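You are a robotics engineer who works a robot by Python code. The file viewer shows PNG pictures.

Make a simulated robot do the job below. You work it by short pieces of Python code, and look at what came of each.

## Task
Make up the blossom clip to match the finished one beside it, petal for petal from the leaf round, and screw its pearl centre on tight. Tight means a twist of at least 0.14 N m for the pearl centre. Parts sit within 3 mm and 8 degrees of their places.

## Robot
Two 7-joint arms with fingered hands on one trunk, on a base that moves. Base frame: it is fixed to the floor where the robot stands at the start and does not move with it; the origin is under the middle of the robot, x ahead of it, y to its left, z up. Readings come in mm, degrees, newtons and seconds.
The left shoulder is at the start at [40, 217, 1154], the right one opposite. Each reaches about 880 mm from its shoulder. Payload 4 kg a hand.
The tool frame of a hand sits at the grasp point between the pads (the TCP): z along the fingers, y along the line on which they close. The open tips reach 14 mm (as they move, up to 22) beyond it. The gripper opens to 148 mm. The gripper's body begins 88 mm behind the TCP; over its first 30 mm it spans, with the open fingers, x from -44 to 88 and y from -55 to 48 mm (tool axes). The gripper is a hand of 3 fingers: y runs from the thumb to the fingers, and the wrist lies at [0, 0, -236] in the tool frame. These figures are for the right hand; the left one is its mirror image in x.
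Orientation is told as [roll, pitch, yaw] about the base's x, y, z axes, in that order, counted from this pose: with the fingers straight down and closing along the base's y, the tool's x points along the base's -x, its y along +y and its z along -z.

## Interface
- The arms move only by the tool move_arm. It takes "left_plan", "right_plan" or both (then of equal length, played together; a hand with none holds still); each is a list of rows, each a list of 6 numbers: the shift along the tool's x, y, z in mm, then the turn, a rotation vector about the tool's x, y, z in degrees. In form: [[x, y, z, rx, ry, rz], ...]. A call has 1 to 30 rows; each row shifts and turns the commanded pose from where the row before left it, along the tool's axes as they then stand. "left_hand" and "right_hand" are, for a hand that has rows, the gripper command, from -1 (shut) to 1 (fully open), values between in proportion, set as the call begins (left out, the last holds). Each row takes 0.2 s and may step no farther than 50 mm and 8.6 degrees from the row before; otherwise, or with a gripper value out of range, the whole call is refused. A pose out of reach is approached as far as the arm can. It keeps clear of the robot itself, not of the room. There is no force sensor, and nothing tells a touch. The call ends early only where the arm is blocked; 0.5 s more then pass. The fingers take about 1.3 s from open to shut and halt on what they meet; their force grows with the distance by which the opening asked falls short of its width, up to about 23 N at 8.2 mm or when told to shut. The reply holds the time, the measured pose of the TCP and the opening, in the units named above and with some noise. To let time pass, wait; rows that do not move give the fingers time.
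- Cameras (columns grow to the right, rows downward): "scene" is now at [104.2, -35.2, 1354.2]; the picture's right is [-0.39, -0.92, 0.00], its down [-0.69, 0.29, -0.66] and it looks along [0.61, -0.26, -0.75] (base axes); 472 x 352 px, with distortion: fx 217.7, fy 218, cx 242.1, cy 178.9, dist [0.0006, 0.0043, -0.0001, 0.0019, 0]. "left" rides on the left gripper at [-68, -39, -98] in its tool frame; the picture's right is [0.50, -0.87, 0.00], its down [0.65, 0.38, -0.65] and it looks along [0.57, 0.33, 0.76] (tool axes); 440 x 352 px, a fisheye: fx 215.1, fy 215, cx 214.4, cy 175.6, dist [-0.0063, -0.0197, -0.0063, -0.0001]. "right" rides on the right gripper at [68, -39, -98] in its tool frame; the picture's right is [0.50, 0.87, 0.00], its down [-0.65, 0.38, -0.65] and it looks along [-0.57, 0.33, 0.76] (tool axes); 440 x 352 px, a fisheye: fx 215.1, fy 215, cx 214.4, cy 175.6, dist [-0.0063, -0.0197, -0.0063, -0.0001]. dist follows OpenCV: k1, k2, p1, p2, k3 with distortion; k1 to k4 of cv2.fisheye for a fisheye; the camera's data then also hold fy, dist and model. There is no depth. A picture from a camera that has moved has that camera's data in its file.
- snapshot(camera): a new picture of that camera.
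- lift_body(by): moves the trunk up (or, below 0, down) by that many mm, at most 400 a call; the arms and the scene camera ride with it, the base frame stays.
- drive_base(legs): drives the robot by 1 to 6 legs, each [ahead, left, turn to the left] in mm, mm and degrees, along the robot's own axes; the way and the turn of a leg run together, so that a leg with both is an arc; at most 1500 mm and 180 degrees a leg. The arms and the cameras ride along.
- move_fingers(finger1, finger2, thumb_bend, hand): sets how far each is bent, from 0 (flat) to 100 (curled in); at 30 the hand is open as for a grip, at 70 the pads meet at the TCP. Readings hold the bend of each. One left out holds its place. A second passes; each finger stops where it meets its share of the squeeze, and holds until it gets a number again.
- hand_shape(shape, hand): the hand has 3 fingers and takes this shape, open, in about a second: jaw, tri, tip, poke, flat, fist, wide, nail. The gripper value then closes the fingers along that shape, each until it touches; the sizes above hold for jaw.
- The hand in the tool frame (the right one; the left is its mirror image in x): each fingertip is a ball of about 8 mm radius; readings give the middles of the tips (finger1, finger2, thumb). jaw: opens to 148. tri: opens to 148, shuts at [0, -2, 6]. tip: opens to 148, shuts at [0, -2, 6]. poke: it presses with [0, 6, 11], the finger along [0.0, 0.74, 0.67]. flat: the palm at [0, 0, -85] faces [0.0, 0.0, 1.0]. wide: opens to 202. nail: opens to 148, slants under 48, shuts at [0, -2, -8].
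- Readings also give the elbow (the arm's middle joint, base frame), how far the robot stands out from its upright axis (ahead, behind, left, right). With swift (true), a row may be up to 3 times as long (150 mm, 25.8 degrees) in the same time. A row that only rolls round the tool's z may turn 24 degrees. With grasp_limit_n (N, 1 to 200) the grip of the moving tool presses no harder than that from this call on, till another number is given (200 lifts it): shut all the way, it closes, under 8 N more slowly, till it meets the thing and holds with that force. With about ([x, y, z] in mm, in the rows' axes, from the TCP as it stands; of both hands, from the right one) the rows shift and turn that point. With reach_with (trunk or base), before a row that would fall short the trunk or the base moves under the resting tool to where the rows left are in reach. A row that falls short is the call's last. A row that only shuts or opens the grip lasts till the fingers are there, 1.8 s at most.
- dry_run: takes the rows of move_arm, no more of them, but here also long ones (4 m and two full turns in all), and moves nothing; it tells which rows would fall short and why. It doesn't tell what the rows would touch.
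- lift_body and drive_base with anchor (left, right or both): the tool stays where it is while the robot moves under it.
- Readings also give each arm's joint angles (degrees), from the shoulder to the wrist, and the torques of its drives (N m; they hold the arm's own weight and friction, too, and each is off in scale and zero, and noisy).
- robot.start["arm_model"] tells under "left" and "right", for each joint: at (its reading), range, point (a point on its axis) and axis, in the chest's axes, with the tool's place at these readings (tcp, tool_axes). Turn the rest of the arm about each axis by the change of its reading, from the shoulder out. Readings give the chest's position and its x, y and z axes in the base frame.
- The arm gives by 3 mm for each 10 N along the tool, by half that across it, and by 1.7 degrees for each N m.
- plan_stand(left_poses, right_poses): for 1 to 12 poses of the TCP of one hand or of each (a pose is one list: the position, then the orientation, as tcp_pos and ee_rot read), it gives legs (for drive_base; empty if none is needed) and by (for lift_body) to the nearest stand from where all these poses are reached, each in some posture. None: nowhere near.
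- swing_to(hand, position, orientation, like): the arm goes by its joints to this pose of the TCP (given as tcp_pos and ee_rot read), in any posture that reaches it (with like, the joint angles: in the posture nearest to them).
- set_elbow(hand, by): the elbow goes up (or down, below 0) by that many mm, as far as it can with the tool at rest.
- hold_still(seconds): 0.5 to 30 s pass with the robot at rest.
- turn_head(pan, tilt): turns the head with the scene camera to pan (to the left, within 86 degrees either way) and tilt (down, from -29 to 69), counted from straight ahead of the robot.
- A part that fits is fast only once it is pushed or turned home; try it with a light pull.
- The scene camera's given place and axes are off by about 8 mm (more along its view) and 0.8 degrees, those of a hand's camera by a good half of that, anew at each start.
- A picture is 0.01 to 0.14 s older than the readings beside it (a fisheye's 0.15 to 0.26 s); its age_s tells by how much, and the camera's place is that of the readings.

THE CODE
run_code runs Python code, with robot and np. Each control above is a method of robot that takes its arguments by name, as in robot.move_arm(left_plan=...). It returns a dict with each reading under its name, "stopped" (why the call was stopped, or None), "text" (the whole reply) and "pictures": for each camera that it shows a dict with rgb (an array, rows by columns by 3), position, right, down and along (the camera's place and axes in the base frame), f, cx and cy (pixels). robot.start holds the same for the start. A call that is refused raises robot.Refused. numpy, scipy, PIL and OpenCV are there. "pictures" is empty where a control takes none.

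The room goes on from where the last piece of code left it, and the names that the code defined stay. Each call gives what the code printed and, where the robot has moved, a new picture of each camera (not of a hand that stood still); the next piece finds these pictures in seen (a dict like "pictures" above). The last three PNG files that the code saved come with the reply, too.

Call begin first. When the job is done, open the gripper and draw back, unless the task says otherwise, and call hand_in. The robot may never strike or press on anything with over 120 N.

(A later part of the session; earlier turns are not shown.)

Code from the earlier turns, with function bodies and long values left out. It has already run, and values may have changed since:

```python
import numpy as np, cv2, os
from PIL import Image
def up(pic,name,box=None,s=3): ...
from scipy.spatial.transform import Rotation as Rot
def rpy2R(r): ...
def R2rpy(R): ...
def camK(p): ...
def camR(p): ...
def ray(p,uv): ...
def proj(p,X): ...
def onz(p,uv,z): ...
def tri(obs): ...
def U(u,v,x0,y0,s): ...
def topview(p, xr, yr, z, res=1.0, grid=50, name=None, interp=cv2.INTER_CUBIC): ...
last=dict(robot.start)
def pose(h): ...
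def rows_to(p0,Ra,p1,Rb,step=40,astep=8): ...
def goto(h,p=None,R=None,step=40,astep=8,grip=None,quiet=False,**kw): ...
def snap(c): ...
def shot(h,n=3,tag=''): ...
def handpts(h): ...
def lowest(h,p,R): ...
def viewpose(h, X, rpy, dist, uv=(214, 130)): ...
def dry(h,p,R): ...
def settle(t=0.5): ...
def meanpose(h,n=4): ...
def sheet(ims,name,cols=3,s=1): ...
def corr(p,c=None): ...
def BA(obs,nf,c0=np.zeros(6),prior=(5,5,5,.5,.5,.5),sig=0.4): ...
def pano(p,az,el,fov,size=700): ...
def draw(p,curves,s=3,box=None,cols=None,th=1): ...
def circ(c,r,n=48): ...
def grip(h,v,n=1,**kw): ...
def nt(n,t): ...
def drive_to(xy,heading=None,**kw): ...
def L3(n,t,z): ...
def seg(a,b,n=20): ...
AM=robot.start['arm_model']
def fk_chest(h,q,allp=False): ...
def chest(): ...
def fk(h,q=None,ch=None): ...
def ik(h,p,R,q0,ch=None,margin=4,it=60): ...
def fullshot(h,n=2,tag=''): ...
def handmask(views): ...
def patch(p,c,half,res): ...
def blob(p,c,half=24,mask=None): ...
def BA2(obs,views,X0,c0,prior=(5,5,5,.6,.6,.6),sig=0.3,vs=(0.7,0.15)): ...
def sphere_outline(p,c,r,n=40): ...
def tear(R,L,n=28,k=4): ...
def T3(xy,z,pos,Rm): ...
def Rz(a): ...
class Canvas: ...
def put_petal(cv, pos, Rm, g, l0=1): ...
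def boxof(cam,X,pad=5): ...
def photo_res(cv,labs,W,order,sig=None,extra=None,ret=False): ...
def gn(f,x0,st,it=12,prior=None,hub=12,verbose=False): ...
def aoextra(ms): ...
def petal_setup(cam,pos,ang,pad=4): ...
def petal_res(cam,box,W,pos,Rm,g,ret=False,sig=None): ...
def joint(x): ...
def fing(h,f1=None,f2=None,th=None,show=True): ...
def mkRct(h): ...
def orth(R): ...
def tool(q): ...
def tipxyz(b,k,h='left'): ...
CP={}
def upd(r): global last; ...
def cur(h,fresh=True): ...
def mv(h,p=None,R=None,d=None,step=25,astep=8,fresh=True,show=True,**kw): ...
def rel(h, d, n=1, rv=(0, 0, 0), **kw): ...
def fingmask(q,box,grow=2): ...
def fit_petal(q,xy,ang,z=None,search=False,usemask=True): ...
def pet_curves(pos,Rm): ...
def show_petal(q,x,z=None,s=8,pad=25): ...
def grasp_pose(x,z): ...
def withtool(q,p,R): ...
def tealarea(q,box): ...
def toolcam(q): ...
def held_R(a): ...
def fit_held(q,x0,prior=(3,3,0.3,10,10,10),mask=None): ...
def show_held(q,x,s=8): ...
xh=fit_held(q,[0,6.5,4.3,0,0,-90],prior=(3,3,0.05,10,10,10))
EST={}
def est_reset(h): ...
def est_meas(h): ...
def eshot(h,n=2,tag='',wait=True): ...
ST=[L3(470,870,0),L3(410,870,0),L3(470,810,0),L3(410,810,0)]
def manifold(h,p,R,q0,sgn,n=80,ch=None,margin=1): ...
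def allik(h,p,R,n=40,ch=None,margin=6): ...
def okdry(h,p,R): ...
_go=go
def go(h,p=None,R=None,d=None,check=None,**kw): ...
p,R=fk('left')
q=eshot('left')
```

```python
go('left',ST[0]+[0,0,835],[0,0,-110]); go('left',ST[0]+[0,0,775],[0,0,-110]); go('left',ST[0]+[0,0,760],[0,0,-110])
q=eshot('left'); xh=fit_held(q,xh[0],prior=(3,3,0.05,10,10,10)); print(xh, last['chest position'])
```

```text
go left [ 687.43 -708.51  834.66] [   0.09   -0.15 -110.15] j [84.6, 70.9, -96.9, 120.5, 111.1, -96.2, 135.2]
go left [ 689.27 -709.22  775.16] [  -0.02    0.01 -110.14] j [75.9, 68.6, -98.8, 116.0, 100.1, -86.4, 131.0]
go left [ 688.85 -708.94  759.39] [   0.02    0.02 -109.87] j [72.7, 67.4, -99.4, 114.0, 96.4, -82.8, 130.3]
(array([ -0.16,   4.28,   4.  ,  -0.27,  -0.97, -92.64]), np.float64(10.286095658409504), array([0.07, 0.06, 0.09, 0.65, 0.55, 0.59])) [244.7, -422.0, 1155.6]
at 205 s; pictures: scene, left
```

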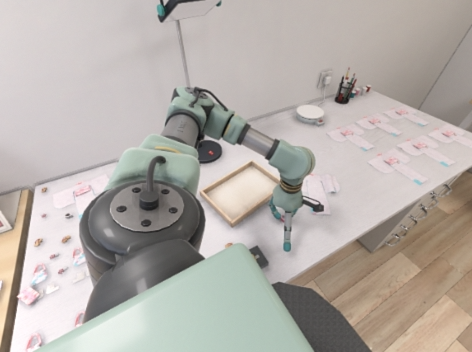

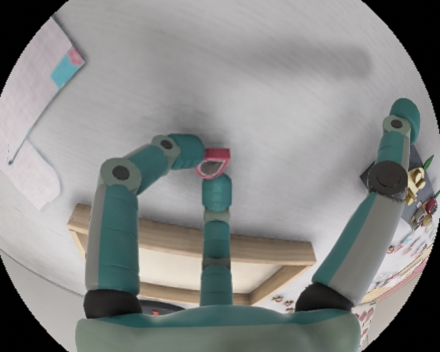

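```python
def tealw(q):
    im=cv2.GaussianBlur(q['rgb'].astype(np.float32),(0,0),0.7)
    return np.clip(((im[...,1]-im[...,0])/(im[...,1]+im[...,0]+1)-0.04)/0.17,0,1)
BOXES=[(150,128,192,160),(195,178,236,225)]
def fshift(q0,q1,boxes=None):
    a=tealw(q0); b=tealw(q1); out=[]
    a=cv2.GaussianBlur(a,(0,0),1); b=cv2.GaussianBlur(b,(0,0),1)
    gy,gx=np.gradient((a+b)/2)
    for x0,y0,x1,y1 in (boxes or BOXES):
        s=np.s_[y0:y1,x0:x1]; A=np.c_[gx[s].ravel(),gy[s].ravel(),np.hypot(gx[s],gy[s]).ravel(),((a+b)/2)[s].ravel()]
        out+=list(np.linalg.lstsq(A,(a-b)[s].ravel(),rcond=None)[0][:2])
    return np.array(out)
def touchdown(h,zmin,step=0.7,thr=0.25,boxes=None):
    q0=eshot(h,1)
    while EST[h][0][2]>zmin:
        go(h,d=[0,0,-step],show=False); q=eshot(h,1); s=fshift(q0,q,boxes)
        print('z %.2f fk %.2f'%(EST[h][0][2],q['fk'][0][2]),s,last[h+'_joint torques'])
        if np.abs(s).max()>thr: return True,q
    return False,q
hit,q=touchdown('left',754.3)
print(hit,fit_held(q,xh[0],prior=(3,3,0.05,10,10,10)))
```

```text
z 758.98 fk 762.55 [-0.02  0.01 -0.01 -0.  ] [8.18, 1.96, 8.55, -0.71, 0.08, 0.14, -0.2]
z 758.16 fk 761.10 [-0.03 -0.    0.   -0.02] [7.6, 2.65, 8.54, -0.08, 0.08, 0.14, -0.16]
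z 757.51 fk 761.10 [-0.06 -0.04 -0.01 -0.02] [8.51, 2.52, 8.54, -1.11, 0.03, 0.07, -0.18]
z 756.91 fk 760.19 [-0.06 -0.03 -0.02 -0.01] [8.95, 2.26, 8.44, -0.79, 0.13, 0.18, -0.2]
z 755.95 fk 758.86 [-0.03 -0.02 -0.02  0.02] [8.44, 3.11, 9.06, -0.61, 0.01, 0.17, -0.18]
z 755.20 fk 758.86 [-0.09 -0.03 -0.02  0.01] [8.99, 2.02, 8.72, -1.21, -0.01, 0.2, -0.11]
z 754.41 fk 757.11 [-0.09 -0.11 -0.02  0.01] [7.89, 1.97, 8.46, -0.82, 0.06, 0.11, -0.09]
z 753.82 fk 757.26 [-0.08 -0.03 -0.01 -0.01] [8.29, 2.26, 8.18, -0.79, 0.19, 0.21, -0.25]
False (array([ -0.16,   4.28,   4.  ,  -0.27,  -0.97, -92.64]), np.float64(12.420345417343832), array([0.08, 0.08, 0.11, 0.75, 0.59, 0.68]))
at 214 s; pictures: scene, left
```

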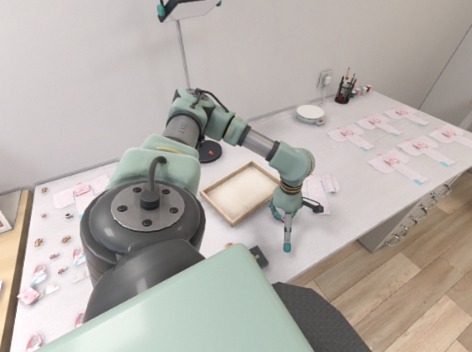

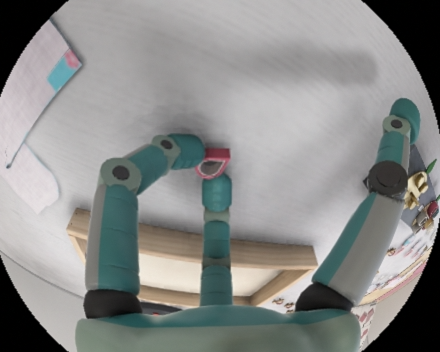

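```python
hit,q=touchdown('left',751.5,thr=0.2)
print(hit,fit_held(q,xh[0]+[.2,.2,0,0,0,0],prior=(3,3,0.05,10,10,10)))
up(q,'a.png',(140,100,290,220),6)
```

```text
z 753.11 fk 756.38 [-0.04 -0.03 -0.12  0.  ] [8.49, 1.78, 7.47, -0.49, 0.1, 0.21, -0.15]
z 752.51 fk 756.38 [-0.04 -0.03 -0.13  0.02] [8.02, 1.87, 8.0, -0.33, 0.11, 0.39, -0.18]
z 752.00 fk 757.48 [ 3.74  2.87 -1.29  2.2 ] [6.44, 3.65, 5.34, -1.69, -0.06, -0.74, -0.18]
True (array([  1.43,   5.09,   3.92,  -0.02,   0.39, -87.73]), np.float64(11.67224540023649), array([0.08, 0.07, 0.1 , 0.55, 0.52, 0.53]))
at 218 s; pictures: scene, left, a.png
```

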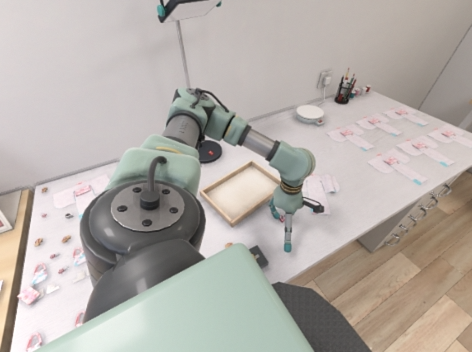

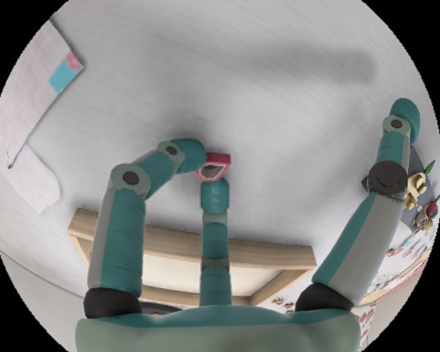

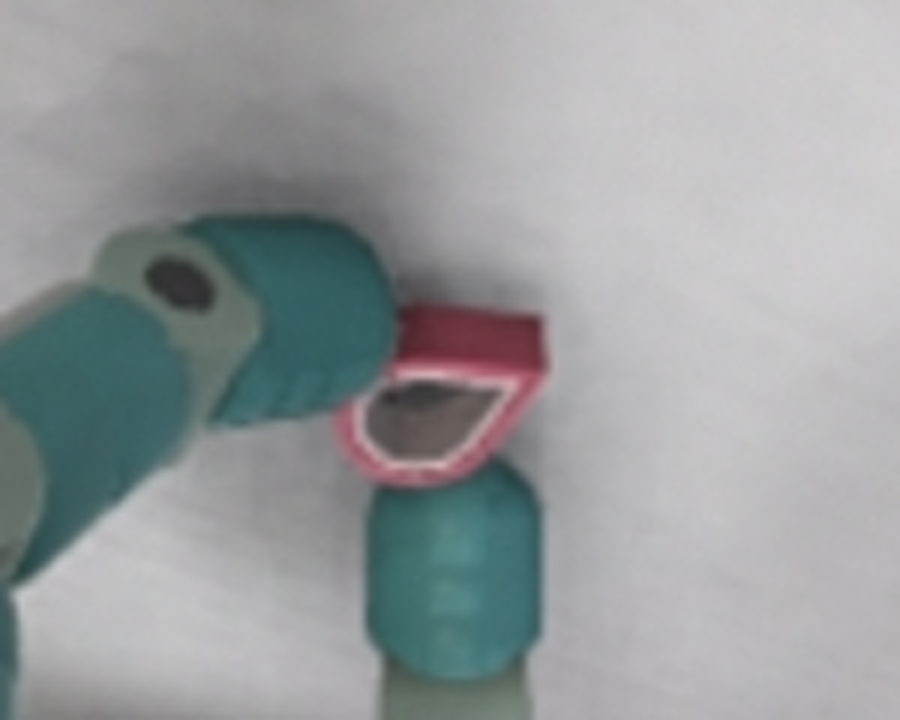

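```python
print(last['left_fingertips'],last['left_bend'])
go('left',d=[0,0,2.5])
q=eshot('left',1); print(last['left_fingertips'],last['left_joint torques'],fit_held(q,[1,5,4,0,0,-90],prior=(3,3,0.05,10,10,10)))
fing('left',60,60)
q=eshot('left',1); print(last['left_fingertips'],last['left_joint torques'],fit_held(q,[1,5,4,0,0,-90],prior=(3,3,0.05,10,10,10)))
go('left',d=[0,0,25],step=8)
q=eshot('left'); xs=fit_petal(q,ST[0][:2]+[5,-2],160,search=1); print(xs)
STAGED={'ruby1':xs[0]}
Image.fromarray(show_petal(q,xs[0])).save('a.png')
```

```text
[[-11.9, 8.9, 6.9], [17.0, 9.7, 7.3], [-0.1, -118.7, -19.3]] [66.0, 64.0, 15.0]
go left [ 689.06 -709.74  754.51] [   0.03   -0.11 -109.82] j [72.1, 67.1, -99.2, 113.5, 95.8, -82.1, 129.9]
[[-21.5, 7.7, 5.0], [9.0, 8.2, 5.3], [-0.1, -118.7, -19.3]] [8.01, 2.29, 8.37, -0.82, 0.12, 0.2, -0.16] (array([ -1.96,   5.04,   3.71,  -4.09,   3.26, -75.42]), np.float64(11.495821520497604), array([0.07, 0.06, 0.1 , 0.69, 0.57, 0.58]))
{'finger1': 60.0, 'finger2': 60.0} [60.0, 60.0, 15.0] [[-23.5, 13.9, 5.9], [21.6, 11.7, 7.2], [-0.1, -118.7, -19.3]] 120.6
[[-23.5, 13.9, 5.9], [23.3, 12.7, 5.0], [-0.1, -118.7, -19.3]] [7.09, 2.84, 8.14, -0.64, 0.06, 0.32, -0.23] (array([   0.04,    3.28,    4.05,   -0.99,  -14.88, -100.92]), np.float64(16.86192492792954), array([0.13, 0.1 , 0.14, 0.95, 0.98, 0.88]))
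go left [ 689.31 -709.5   779.65] [   0.01   -0.13 -109.83] j [75.0, 68.4, -98.6, 115.6, 99.4, -85.7, 131.1]
(array([ 686.5 , -708.69,  177.7 ]), np.float64(8.721460791752726))
at 223 s; pictures: scene, left, a.png
```

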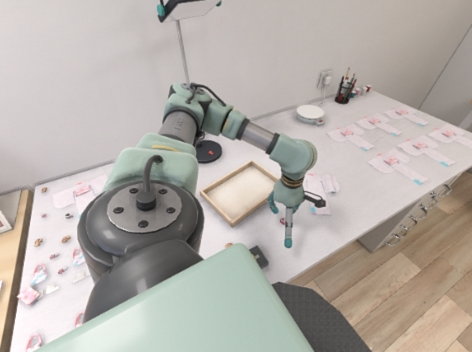

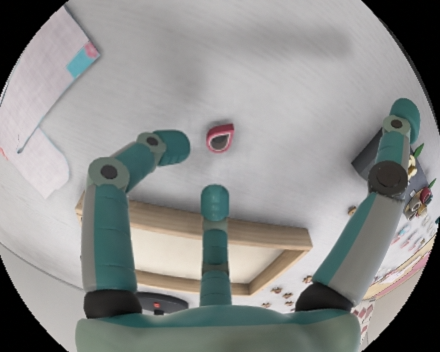

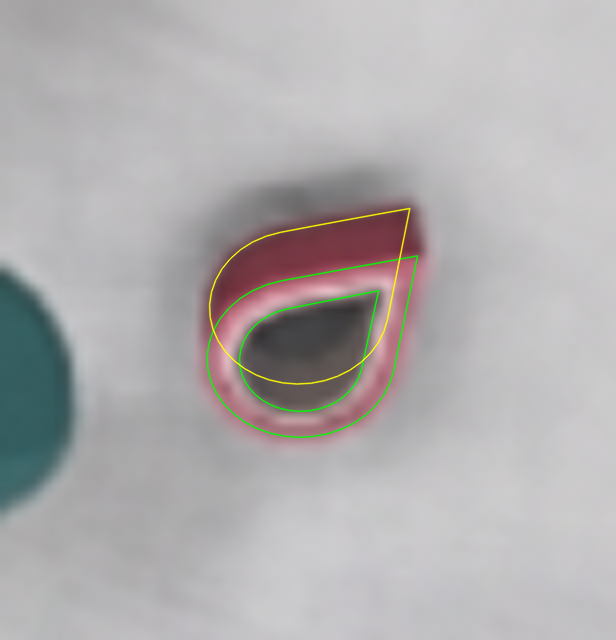

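```python
go('left',d=[0,0,70])
upd(robot.hand_shape(shape='tri',hand='left')); 
go('left',[860,-380,850],[0,0,-110])
r=upd(robot.lift_body(by=-150,anchor='left')); print(r['text'][:900]); est_reset('left')
go('left',[960,-250,830],[0,0,-200])
q=eshot('left'); topview(corr(q),(830,1180),(-450,50),748,0.45,50,'a.png');
print(last['left_elbow'])
```

```text
go left [ 690.04 -710.33  849.78] [   0.01   -0.08 -109.78] j [84.3, 70.8, -96.6, 119.7, 111.3, -96.4, 135.1]
go left [ 859.31 -378.8   850.11] [  -0.02   -0.05 -109.87] j [87.0, 125.7, -103.4, 114.9, 111.1, -89.0, 71.9]
clock: 232.2
left_tcp_pos: [858.5, -378.9, 851.7]
left_ee_rot: [0.0, 0.1, -109.8]
left_gripper_width: 147.2
left_shape: tri
left_bend: [30.0, 30.0, 30.0]
left_fingertips: [[-71.4, 40.9, 5.9], [69.8, 41.3, 6.4], [0.0, -82.0, 5.8]]
left_joint angles: [70.4, 129.7, -71.4, 114.8, 136.2, -106.1, 76.7]
left_joint torques: [-4.77, 3.79, 8.5, -3.9, -0.08, 0.28, -0.25]
left_elbow: [705.3, -140.2, 1092.7]
right_tcp_pos: [1.4, -893.1, 852.4]
right_ee_rot: [-0.3, 0.2, -76.2]
right_gripper_width: 147.9
right_shape: jaw
right_bend: [30.0, 30.0, 30.0]
right_fingertips: [[70.7, 41.1, 6.2], [-71.1, 40.7, 5.9], [0.3, -81.6, 6.2]]
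right_joint angles: [102.1, 67.5, -90.3, 117.9, -122.2, 120.7, 99.8]
right_joint torques: [12.21, -2.35, 5.44, -0.11, 0.07, -0.2, 0.06]
right_elbow: [-236.3, -748.6, 1050.9]
trunk travel left (down, up): [-180.0, 326.0]
robot x, y, heading: [245.1, -422.9, -76.1]
stands out: [484
go left [ 962.26 -250.02  830.25] [ -0.07   0.03 159.89] j [98.6, 126.9, -78.0, 82.9, 134.4, -137.8, -27.8]
[713.0, -141.3, 986.5]
at 236 s; pictures: scene, right, left, a.png
```

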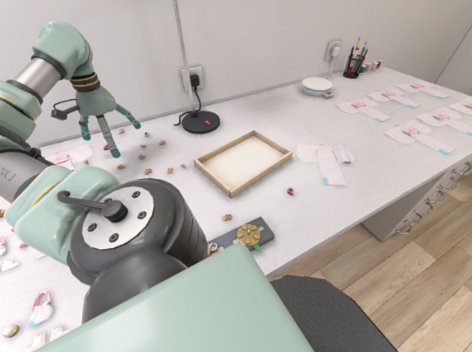

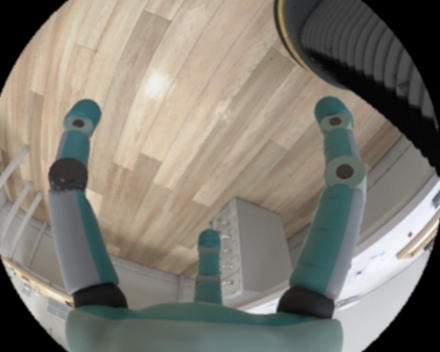

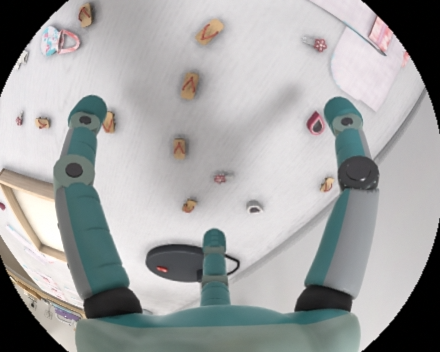

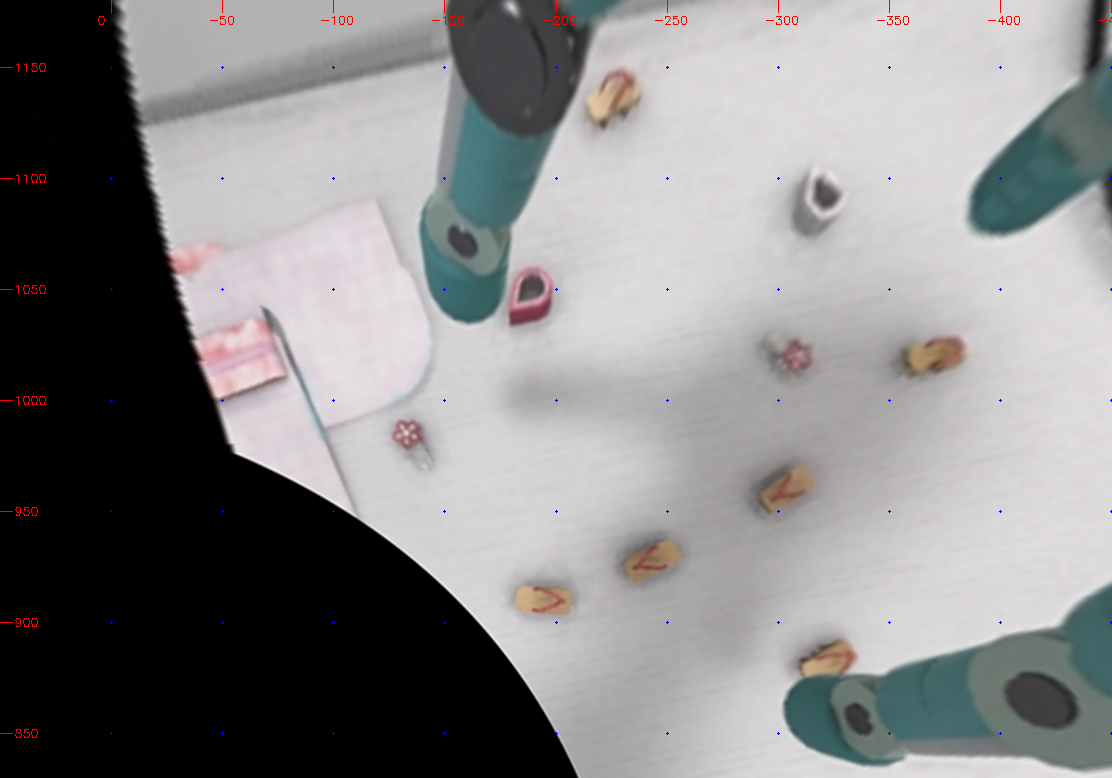

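```python
grip('left',-0.35)
for nm,xy in [('white2',(1087,-319)),('ruby2',(1048,-189)),('white1',(903,-25))]:
    for yaw in (160,):
        p=np.r_[xy,756.]; R=rpy2R([0,0,yaw])
        print(nm,ik('left',p,R,last['left_joint angles'],margin=1)); print(okdry('left',p,R)[1][:330])
print(last['left_fingertips'])
```

```text
white2 (array([ 126.13,  100.95, -108.39,   37.8 ,  111.45, -117.08,  -57.66]), np.float64(0.05174427323404817), array([ 810.23, -284.12,  975.57]))
every row is in reach
left fingertips at the last pose, as now bent (base frame): [[1056.0, -324.0, 751.0], [1106.0, -343.0, 751.0], [1097.0, -289.0, 751.0]]
ruby2 (array([ 124.79,  114.03,  -83.33,   43.16,   99.15, -131.66,  -62.84]), np.float64(0.12722244264253904), array([ 774.54, -216.91,  941.04]))
every row is in reach
left fingertips at the last pose, as now bent (base frame): [[1017.0, -194.0, 751.0], [1068.0, -213.0, 751.0], [1059.0, -159.0, 751.0]]
white1 (array([ 116.19,  140.62,  -68.17,   64.74,  112.83, -148.55,  -61.37]), np.float64(0.05538710569829794), array([ 650.67, -102.96,  900.55]))
every row is in reach
left fingertips at the last pose, as now bent (base frame): [[872.0, -30.0, 750.0], [923.0, -49.0, 751.0], [914.0, 5.0, 751.0]]
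[[-26.1, 16.1, 6.3], [27.0, 15.8, 5.5], [-0.5, -32.3, 6.4]]
at 238 s; pictures: scene, left
```

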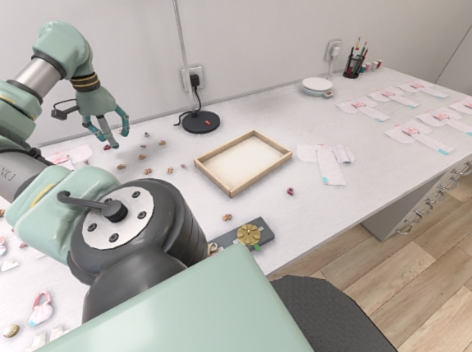

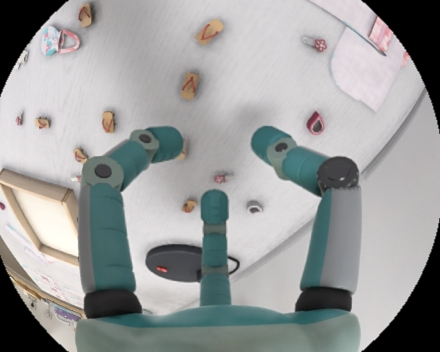

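```python
go('left',[1080,-315,795],[0,0,160])
q=eshot('left'); x,r=fit_petal(q,(1087,-319),0,search=2); print(x,r)
Image.fromarray(show_petal(q,x)).save('a.png')
```

```text
go left [1079.46 -314.19  794.73] [ -0.11   0.03 159.96] j [110.5, 102.2, -89.5, 42.1, 115.2, -124.8, -52.3]
[1087.21 -317.2    25.1 ] 6.084994685861796
at 240 s; pictures: scene, left, a.png
```

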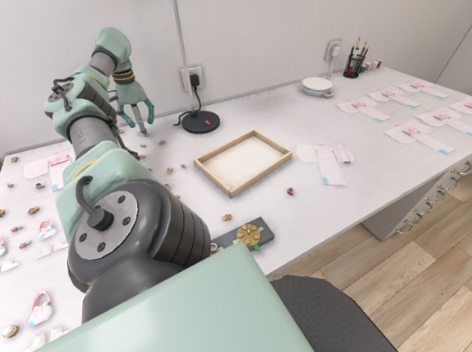

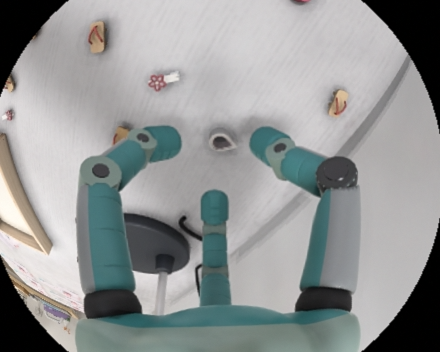

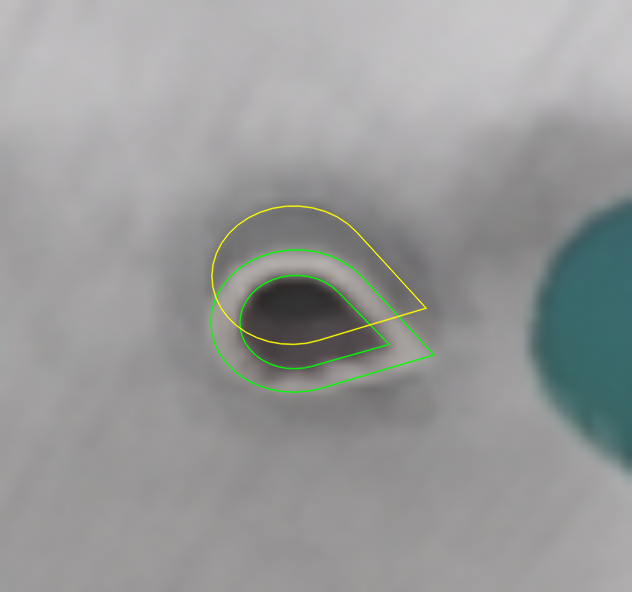

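```python
def tipboxes(h,which=(0,1,2),r=19):
    c=toolcam(dict(CP[h],cam=h)); out=[]
    for k in which:
        u,v=proj(c,np.array(last[h+'_fingertips'][k],float)); out.append((int(u-r),int(v-r),int(u+r),int(v+r)))
    return out
def yaw3(tipang,near):
    c=[tipang+180-30+120*k for k in range(-6,6)]; return min(c,key=lambda a:abs(a-near))
def approach3(x,near):
    yw=yaw3(x[2],near); grip('left',-0.55)
    go('left',np.r_[x[:2],775],[0,0,yw]); q=eshot('left'); x,r=fit_petal(q,x[:2],x[2]); print(x,r)
    go('left',np.r_[x[:2],760],[0,0,yw],step=8); q=eshot('left'); x,r=fit_petal(q,x[:2],x[2]); print(x,r)
    go('left',np.r_[x[:2],757.5],[0,0,yw])
    hit,q=touchdown('left',752,thr=0.17,boxes=tipboxes('left'))
    return x,hit,q
x,hit,q=approach3(x,175)
up(q,'a.png',(140,100,290,220),6)
```

```text
go left [1087.64 -317.35  775.35] [ -0.14   0.23 175.09] j [109.1, 100.7, -95.4, 38.0, 116.2, -116.6, -43.0]
[1087.82 -317.78   23.09] 7.394320924131202
go left [1087.65 -318.01  759.88] [  0.12  -0.18 175.01] j [109.5, 99.9, -101.1, 35.7, 118.6, -112.6, -46.2]
[1087.7  -316.83   22.86] 7.98318547157563
go left [1087.71 -316.92  757.55] [  0.06  -0.17 175.06] j [109.5, 100.2, -101.5, 36.0, 118.7, -112.2, -46.4]
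z 757.06 fk 758.43 [ 0.03 -0.    0.03 -0.01 -0.01 -0.04] [-1.73, -10.9, 5.82, -1.01, -0.03, 0.08, -0.23]
z 756.28 fk 756.98 [ 0.01  0.    0.02 -0.08  0.01  0.02] [-0.81, -11.05, 6.19, -1.31, -0.04, 0.09, -0.06]
z 755.41 fk 756.51 [-0.    0.    0.06 -0.08  0.02  0.04] [-1.37, -10.29, 6.15, -1.71, 0.0, 0.06, -0.15]
z 754.71 fk 755.67 [ 0.    0.02  0.19 -0.1   0.02  0.04] [-1.05, -12.09, 5.34, -1.32, 0.03, 0.14, -0.19]
at 250 s; pictures: scene, left, a.png
```

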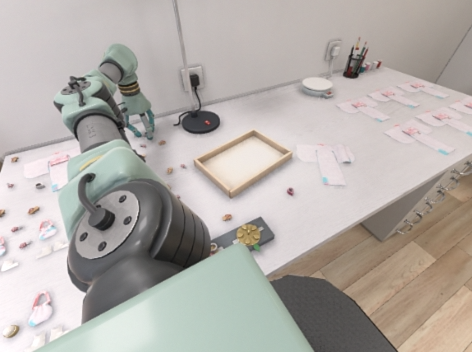

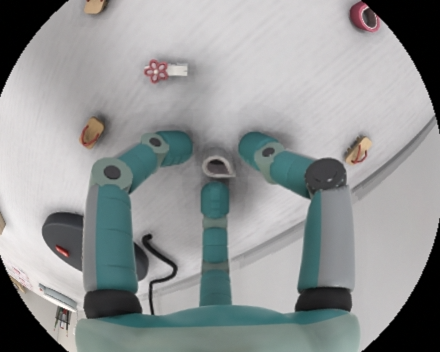

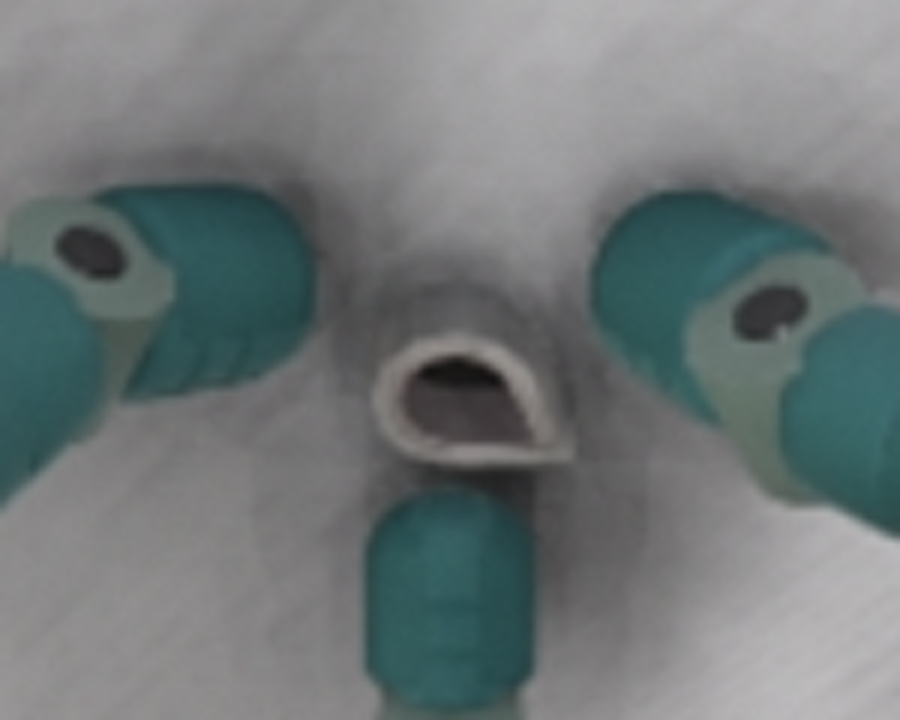

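```python
go('left',d=[0,0,0.7])
grip('left',-1,grasp_limit_n=6); settle(1.0); print(last['left_gripper_width'],last['left_fingertips'])
q0=eshot('left',1)
go('left',d=[0,0,16],step=4); q=eshot('left'); print(last['left_gripper_width'],last['left_fingertips'])
sheet([q0['rgb'][120:220,160:270],q['rgb'][120:220,160:270]],'a.png',2,6)
```

```text
go left [1087.2  -317.2   755.36] [  0.12  -0.33 174.98] j [109.5, 100.4, -102.2, 36.4, 118.9, -111.5, -46.4]
12.6 [[-13.5, 8.0, 6.4], [12.6, 7.2, 5.1], [-0.1, -13.0, 6.3]]
go left [1087.27 -317.18  771.38] [  0.18  -0.29 175.03] j [108.7, 100.1, -96.6, 36.2, 117.5, -115.8, -44.5]
13.2 [[-13.5, 8.0, 6.4], [12.6, 7.2, 5.1], [-0.1, -13.0, 6.3]]
at 255 s; pictures: scene, left, a.png
```

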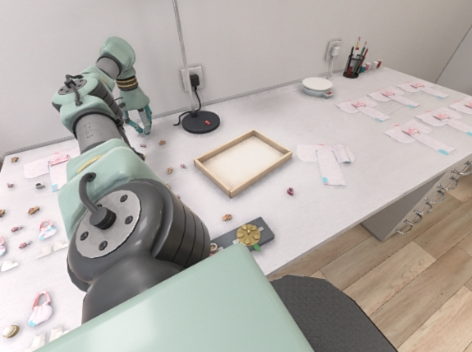

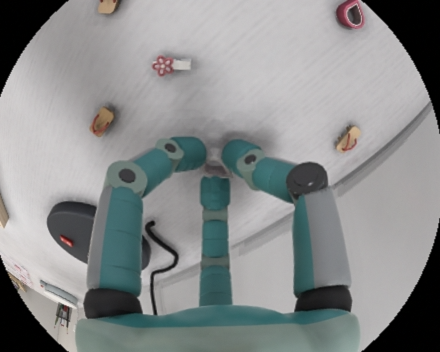

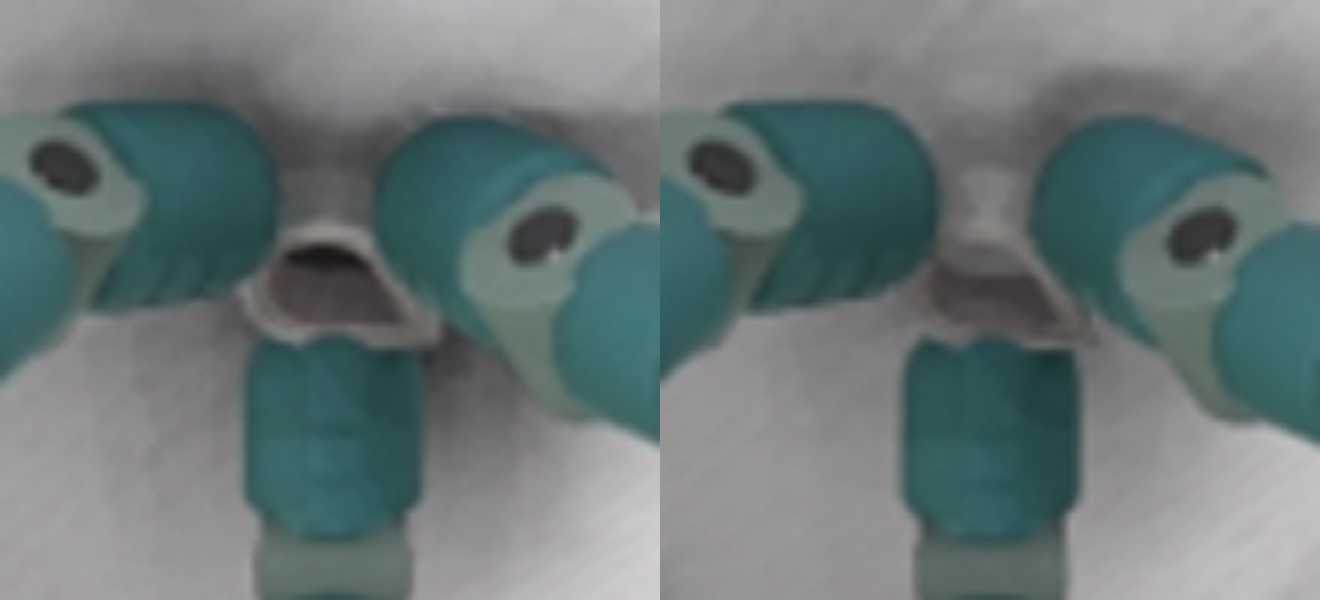

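```python
def carry_set(spot,yaw,zpick):
    go('left',[EST['left'][0][0]-20,EST['left'][0][1],815]); go('left',[860,-400,850],[0,0,yaw])
    ok,t=okdry('left',spot+[0,0,835],rpy2R([0,0,yaw])); print(t[:200])
    go('left',spot+[0,0,835],[0,0,yaw]); go('left',spot+[0,0,772],[0,0,yaw],check=True); go('left',spot+[0,0,zpick+2],[0,0,yaw],step=6)
    print(last['left_gripper_width'],last['left_elbow'])
carry_set(ST[1],180,755.4)
```

```text
go left [1066.94 -316.47  815.28] [  0.17  -0.17 175.03] j [106.5, 104.6, -82.2, 49.1, 119.6, -132.3, -28.6]
go left [ 860.2  -401.2   849.94] [  -0.17    0.08 -179.96] j [84.4, 123.1, -71.4, 114.6, 143.2, -126.5, 23.5]
every row is in reach
left fingertips at the last pose, as now bent (base frame): [[618.0, -734.0, 827.0], [644.0, -733.0, 827.0], [632.0, -713.0, 827.0]]
go left [ 632.37 -725.94  832.75] [   0.08    0.24 -179.98] j [79.9, 61.2, -64.3, 124.0, 145.8, -135.8, 99.3]
go left [ 631.3  -725.43  771.64] [ -0.09  -0.02 179.96] j [67.8, 61.2, -61.5, 125.0, 132.9, -129.6, 93.3]
go left [ 631.49 -725.44  757.53] [  -0.1    -0.02 -179.98] j [64.4, 60.8, -59.6, 124.7, 130.8, -129.6, 92.7]
13.3 [804.5, -513.0, 934.4]
at 265 s; pictures: scene, left
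```

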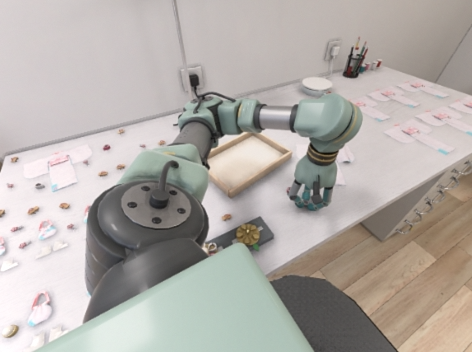

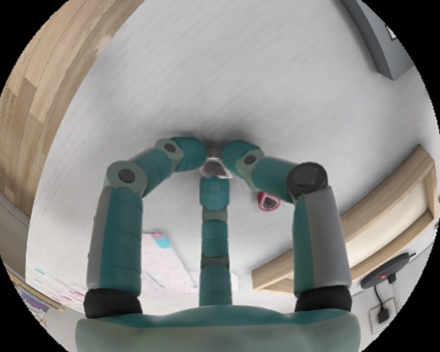

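```python
def release_set(name,zpick,ang):
    go('left',d=[0,0,zpick-0.4-EST['left'][0][2]],step=1.5)
    grip('left',-0.6); settle(0.5)
    xy=EST['left'][0][:2].copy()
    go('left',d=[0,0,25],step=8)
    q=eshot('left'); xs=fit_petal(q,xy,ang,search=2); print(xs); STAGED[name]=xs[0]
    return show_petal(q,xs[0])
a=release_set('white2',755.4,30)
go('left',d=[0,0,60]); go('left',[860,-400,850],[0,0,180]); grip('left',-0.35)
go('left',[1040,-189,795],[0,0,180])
q=eshot('left'); x,r=fit_petal(q,(1048,-189),0,search=2); print(x,r)
sheet([a,show_petal(q,x)],'a.png',2)
```

```text
go left [ 631.45 -725.48  754.93] [ -0.13  -0.02 179.96] j [63.9, 60.7, -59.5, 124.7, 130.2, -129.3, 92.4]
go left [ 631.43 -725.38  779.56] [ -0.09  -0.06 180.  ] j [69.2, 61.3, -61.3, 124.9, 135.0, -130.9, 94.3]
(array([ 632.48, -727.71,   29.02]), np.float64(8.634138635851148))
go left [ 631.25 -725.49  839.71] [  -0.12   -0.08 -179.98] j [83.0, 61.5, -66.5, 123.6, 147.2, -135.0, 98.7]
go left [ 859.26 -399.99  849.12] [  -0.06   -0.07 -179.99] j [83.9, 123.5, -71.2, 114.5, 143.4, -126.0, 22.8]
go left [1040.37 -188.41  795.25] [  -0.04   -0.09 -179.98] j [109.6, 114.5, -75.2, 45.8, 111.3, -135.7, -37.3]
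[1047.97 -188.31  135.6 ] 7.49886275943455
at 280 s; pictures: scene, left, a.png
```

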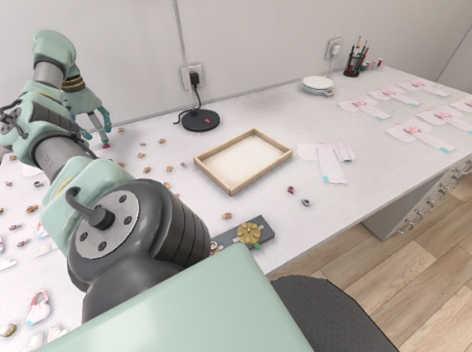

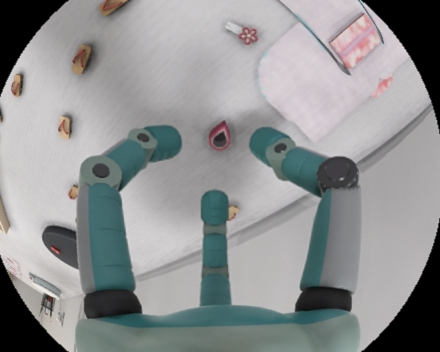

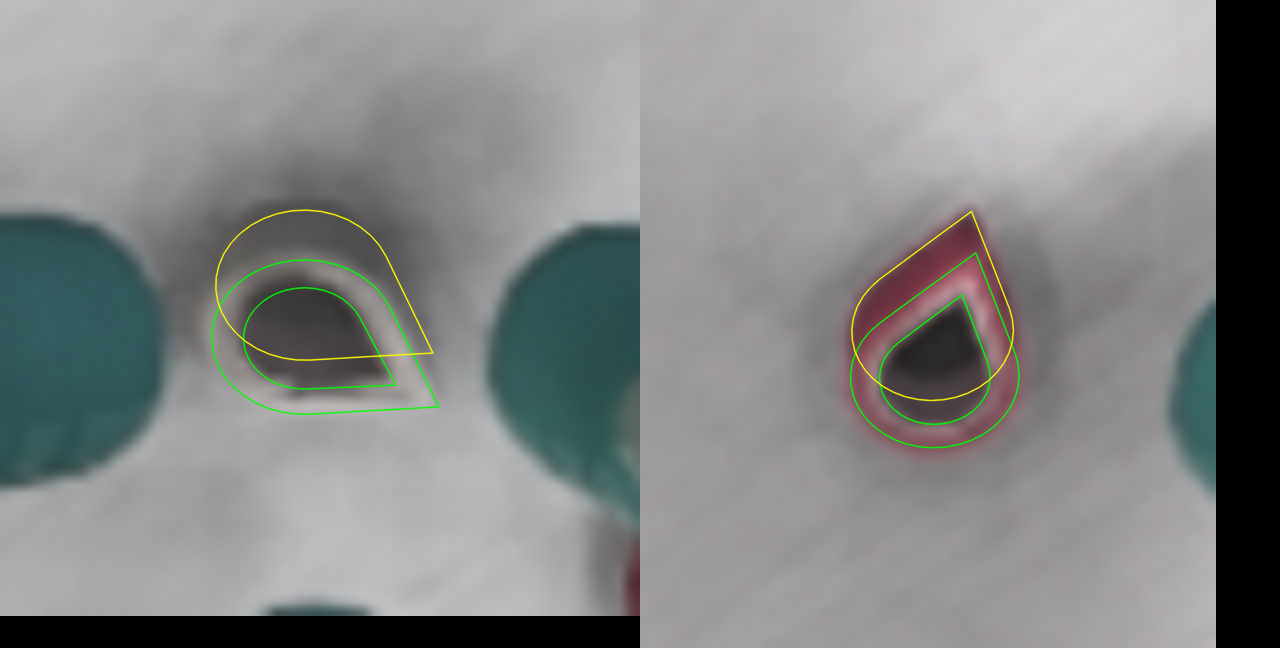

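```python
def pick3(x,near,zpick=755.4):
    yw=yaw3(x[2],near); grip('left',-0.55)
    go('left',np.r_[x[:2],775],[0,0,yw]); q=eshot('left'); x,r=fit_petal(q,x[:2],x[2]); print(x,r)
    go('left',np.r_[x[:2],760],[0,0,yw],step=8); q=eshot('left'); x,r=fit_petal(q,x[:2],x[2]); print(x,r)
    go('left',np.r_[x[:2],zpick],[0,0,yw],step=2.5); qa=eshot('left',1)
    grip('left',-1,grasp_limit_n=6); settle(1.0); print(last['left_gripper_width'],last['left_fingertips'])
    q0=eshot('left',1)
    go('left',d=[0,0,16],step=4); q=eshot('left'); print(last['left_gripper_width'],last['left_fingertips'])
    sheet([i['rgb'][120:220,160:270] for i in (qa,q0,q)],'a.png',3,5)
pick3(x,180)
```

```text
go left [1048.31 -188.48  775.34] [  0.     0.14 165.81] j [115.0, 113.4, -79.0, 42.1, 105.0, -131.0, -56.9]
[1047.89 -188.26  135.26] 6.2771790668174
go left [1047.96 -188.18  760.19] [ -0.04   0.09 165.51] j [117.3, 114.1, -82.5, 42.3, 103.8, -128.2, -59.0]
[1048.26 -188.19  135.53] 5.577593847296704
go left [1048.14 -188.57  755.41] [ -0.07   0.12 165.53] j [118.0, 114.4, -83.6, 42.4, 103.4, -127.3, -59.4]
11.5 [[-13.3, 7.5, 5.6], [13.3, 6.7, 5.2], [0.3, -11.5, 5.8]]
go left [1048.24 -188.54  771.12] [  0.02   0.17 165.47] j [115.4, 113.8, -80.3, 42.4, 105.1, -130.0, -57.8]
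11.5 [[-13.3, 7.5, 5.6], [13.3, 6.7, 5.2], [0.3, -11.5, 5.8]]
at 290 s; pictures: scene, left, a.png
```

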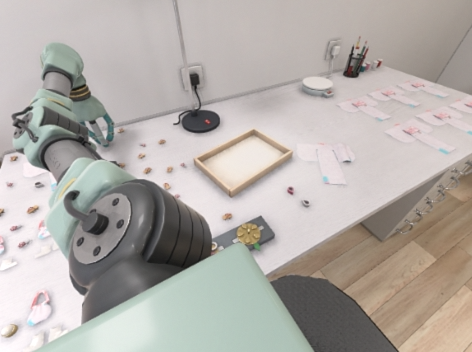

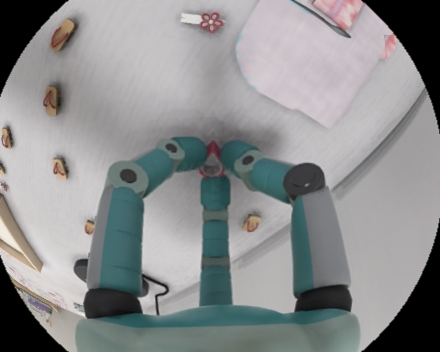

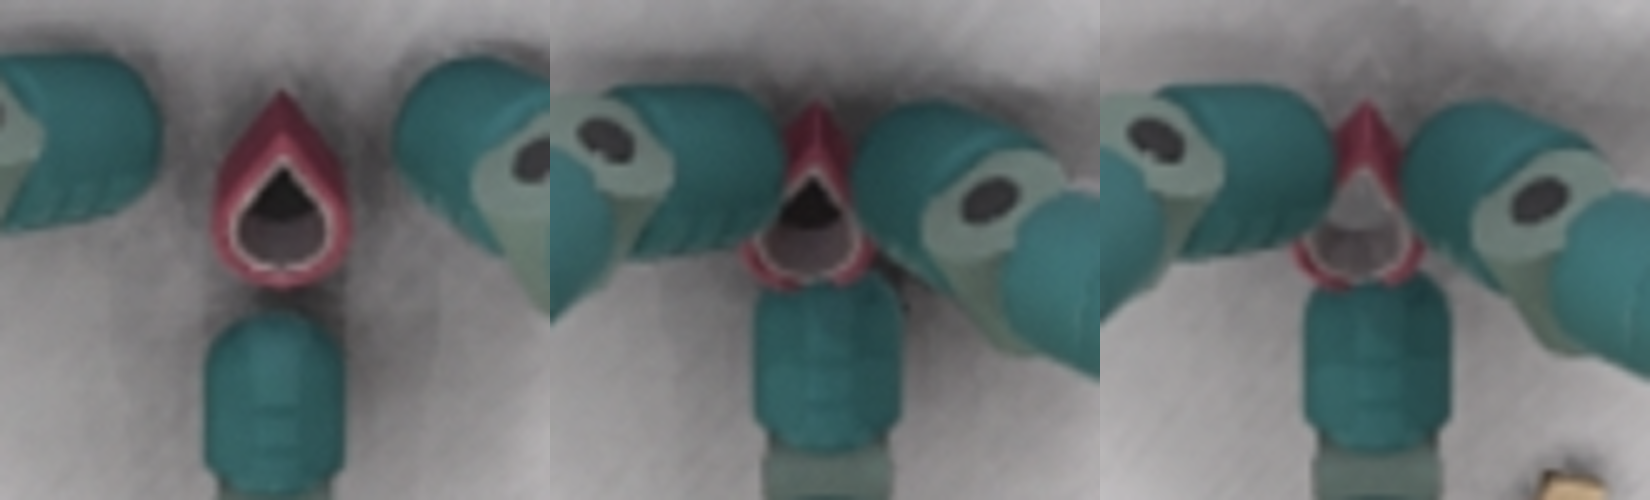

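```python
carry_set(ST[2],180,755.4)
a=release_set('ruby2',755.4,150)
go('left',d=[0,0,60]); go('left',[860,-400,850],[0,0,180]); grip('left',-0.35)
go('left',[920,-200,830],[0,0,180])
go('left',[900,-30,795],[0,0,180])
print(last['left_elbow'])
q=eshot('left'); x,r=fit_petal(q,(903,-25),0,search=2); print(x,r)
sheet([a,show_petal(q,x)],'a.png',2)
```

```text
go left [1027.95 -188.73  814.74] [ -0.06   0.22 165.49] j [106.8, 117.3, -73.4, 52.6, 117.7, -140.3, -44.8]
go left [ 859.38 -399.88  851.19] [  -0.03   -0.15 -179.97] j [79.3, 124.5, -70.3, 114.4, 141.2, -120.2, 18.7]
every row is in reach
left fingertips at the last pose, as now bent (base frame): [[660.0, -659.0, 831.0], [686.0, -660.0, 831.0], [673.0, -640.0, 830.0]]
go left [ 673.77 -651.37  834.26] [  -0.01   -0.12 -179.95] j [70.9, 75.3, -51.9, 131.3, 151.6, -137.4, 94.0]
go left [ 672.22 -651.35  772.19] [   0.      0.06 -179.92] j [54.6, 75.6, -49.0, 133.3, 132.0, -125.2, 84.6]
go left [ 673.2  -651.31  757.65] [   0.01    0.2  -179.9 ] j [51.5, 75.6, -48.7, 133.2, 128.0, -122.6, 82.3]
12.8 [824.6, -420.2, 957.9]
go left [ 673.39 -651.29  754.94] [   0.02    0.19 -179.82] j [50.9, 75.6, -48.7, 133.1, 127.2, -122.0, 82.0]
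go left [ 673.41 -651.56  779.97] [   0.01    0.26 -179.85] j [56.6, 75.8, -49.6, 133.3, 133.8, -126.1, 85.3]
(array([ 674.55, -654.61,  146.46]), np.float64(11.348591004231046))
go left [ 673.32 -651.83  840.48] [   0.03    0.24 -179.85] j [72.3, 75.3, -53.7, 131.8, 150.8, -136.7, 94.1]
go left [ 860.95 -400.09  848.57] [  0.09  -0.11 179.99] j [77.4, 125.0, -71.8, 114.5, 138.1, -115.0, 15.2]
go left [ 920.37 -201.21  829.97] [   0.09   -0.09 -179.97] j [90.7, 137.1, -78.6, 88.8, 134.8, -127.3, -17.0]
go left [900.95 -29.22 794.72] [  -0.03   -0.06 -179.99] j [102.4, 142.3, -73.3, 64.4, 121.2, -136.4, -45.1]
[634.6, -86.8, 958.0]
[905.7  -27.28  56.11] 11.774068831193482
at 314 s; pictures: scene, left, a.png
```

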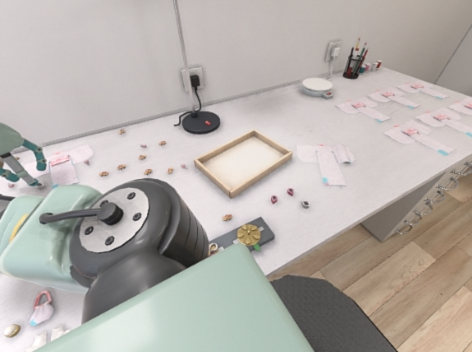

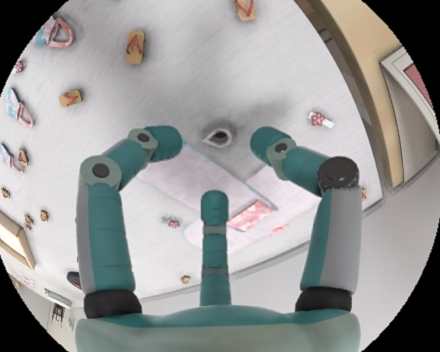

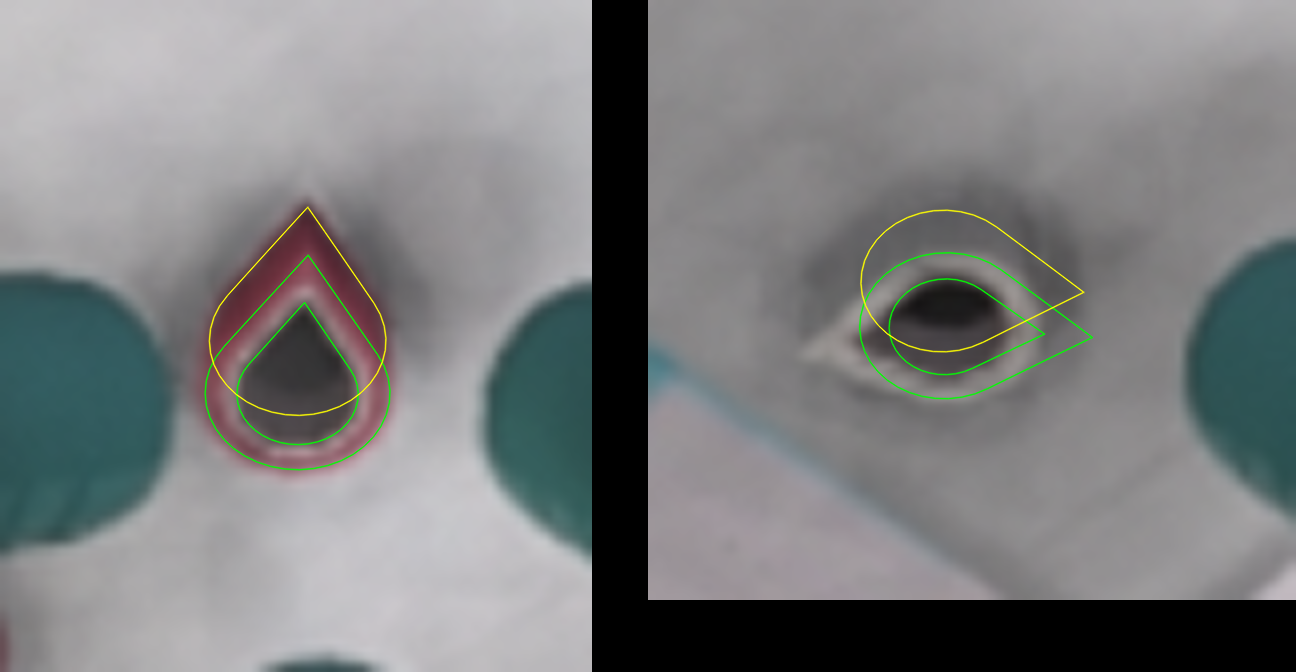

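```python
x,r=fit_petal(q,x[:2],250); print(x,r); a=show_petal(q,x)
def pick3(x,near,zpick=755.4,op=-0.55):
    yw=yaw3(x[2],near); grip('left',op)
    go('left',np.r_[x[:2],775],[0,0,yw]); q=eshot('left'); x,r=fit_petal(q,x[:2],x[2]); print(x,r)
    go('left',np.r_[x[:2],760],[0,0,yw],step=8); q=eshot('left'); x,r=fit_petal(q,x[:2],x[2]); print(x,r)
    go('left',np.r_[x[:2],zpick],[0,0,yw],step=2.5); qa=eshot('left',1)
    grip('left',-1,grasp_limit_n=6); settle(1.0); print(last['left_gripper_width'],last['left_fingertips'])
    q0=eshot('left',1)
    go('left',d=[0,0,16],step=4); q=eshot('left'); print(last['left_gripper_width'],last['left_fingertips'])
    sheet([i['rgb'][120:220,160:270] for i in (qa,q0,q)],'a.png',3,5)
Image.fromarray(a).save('b.png')
assert r<9
pick3(x,190,op=-0.6)
```

```text
[905.98 -27.06 251.08] 6.467181736250514
go left [906.68 -26.87 774.91] [ -0.01  -0.14 161.04] j [108.6, 140.4, -70.8, 61.9, 115.8, -140.7, -64.4]
[905.54 -26.18 251.36] 5.93502509017813
go left [905.78 -25.98 760.05] [ -0.06   0.15 161.07] j [111.1, 141.1, -71.6, 62.5, 112.8, -139.3, -66.0]
[905.37 -25.93 252.76] 7.063392634812256
go left [905.3  -26.02 755.54] [ -0.11   0.16 161.05] j [111.8, 141.3, -71.9, 62.8, 112.1, -139.0, -66.3]
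15.6 [[-12.9, 8.2, 5.4], [12.8, 6.2, 4.6], [1.0, -13.8, 4.7]]
go left [905.48 -25.98 771.68] [ -0.13   0.19 161.04] j [109.0, 141.1, -71.3, 62.8, 115.1, -139.6, -65.0]
15.6 [[-12.9, 7.1, 4.7], [12.8, 6.2, 4.6], [1.0, -13.8, 4.7]]
at 325 s; pictures: scene, left, b.png, a.png
```

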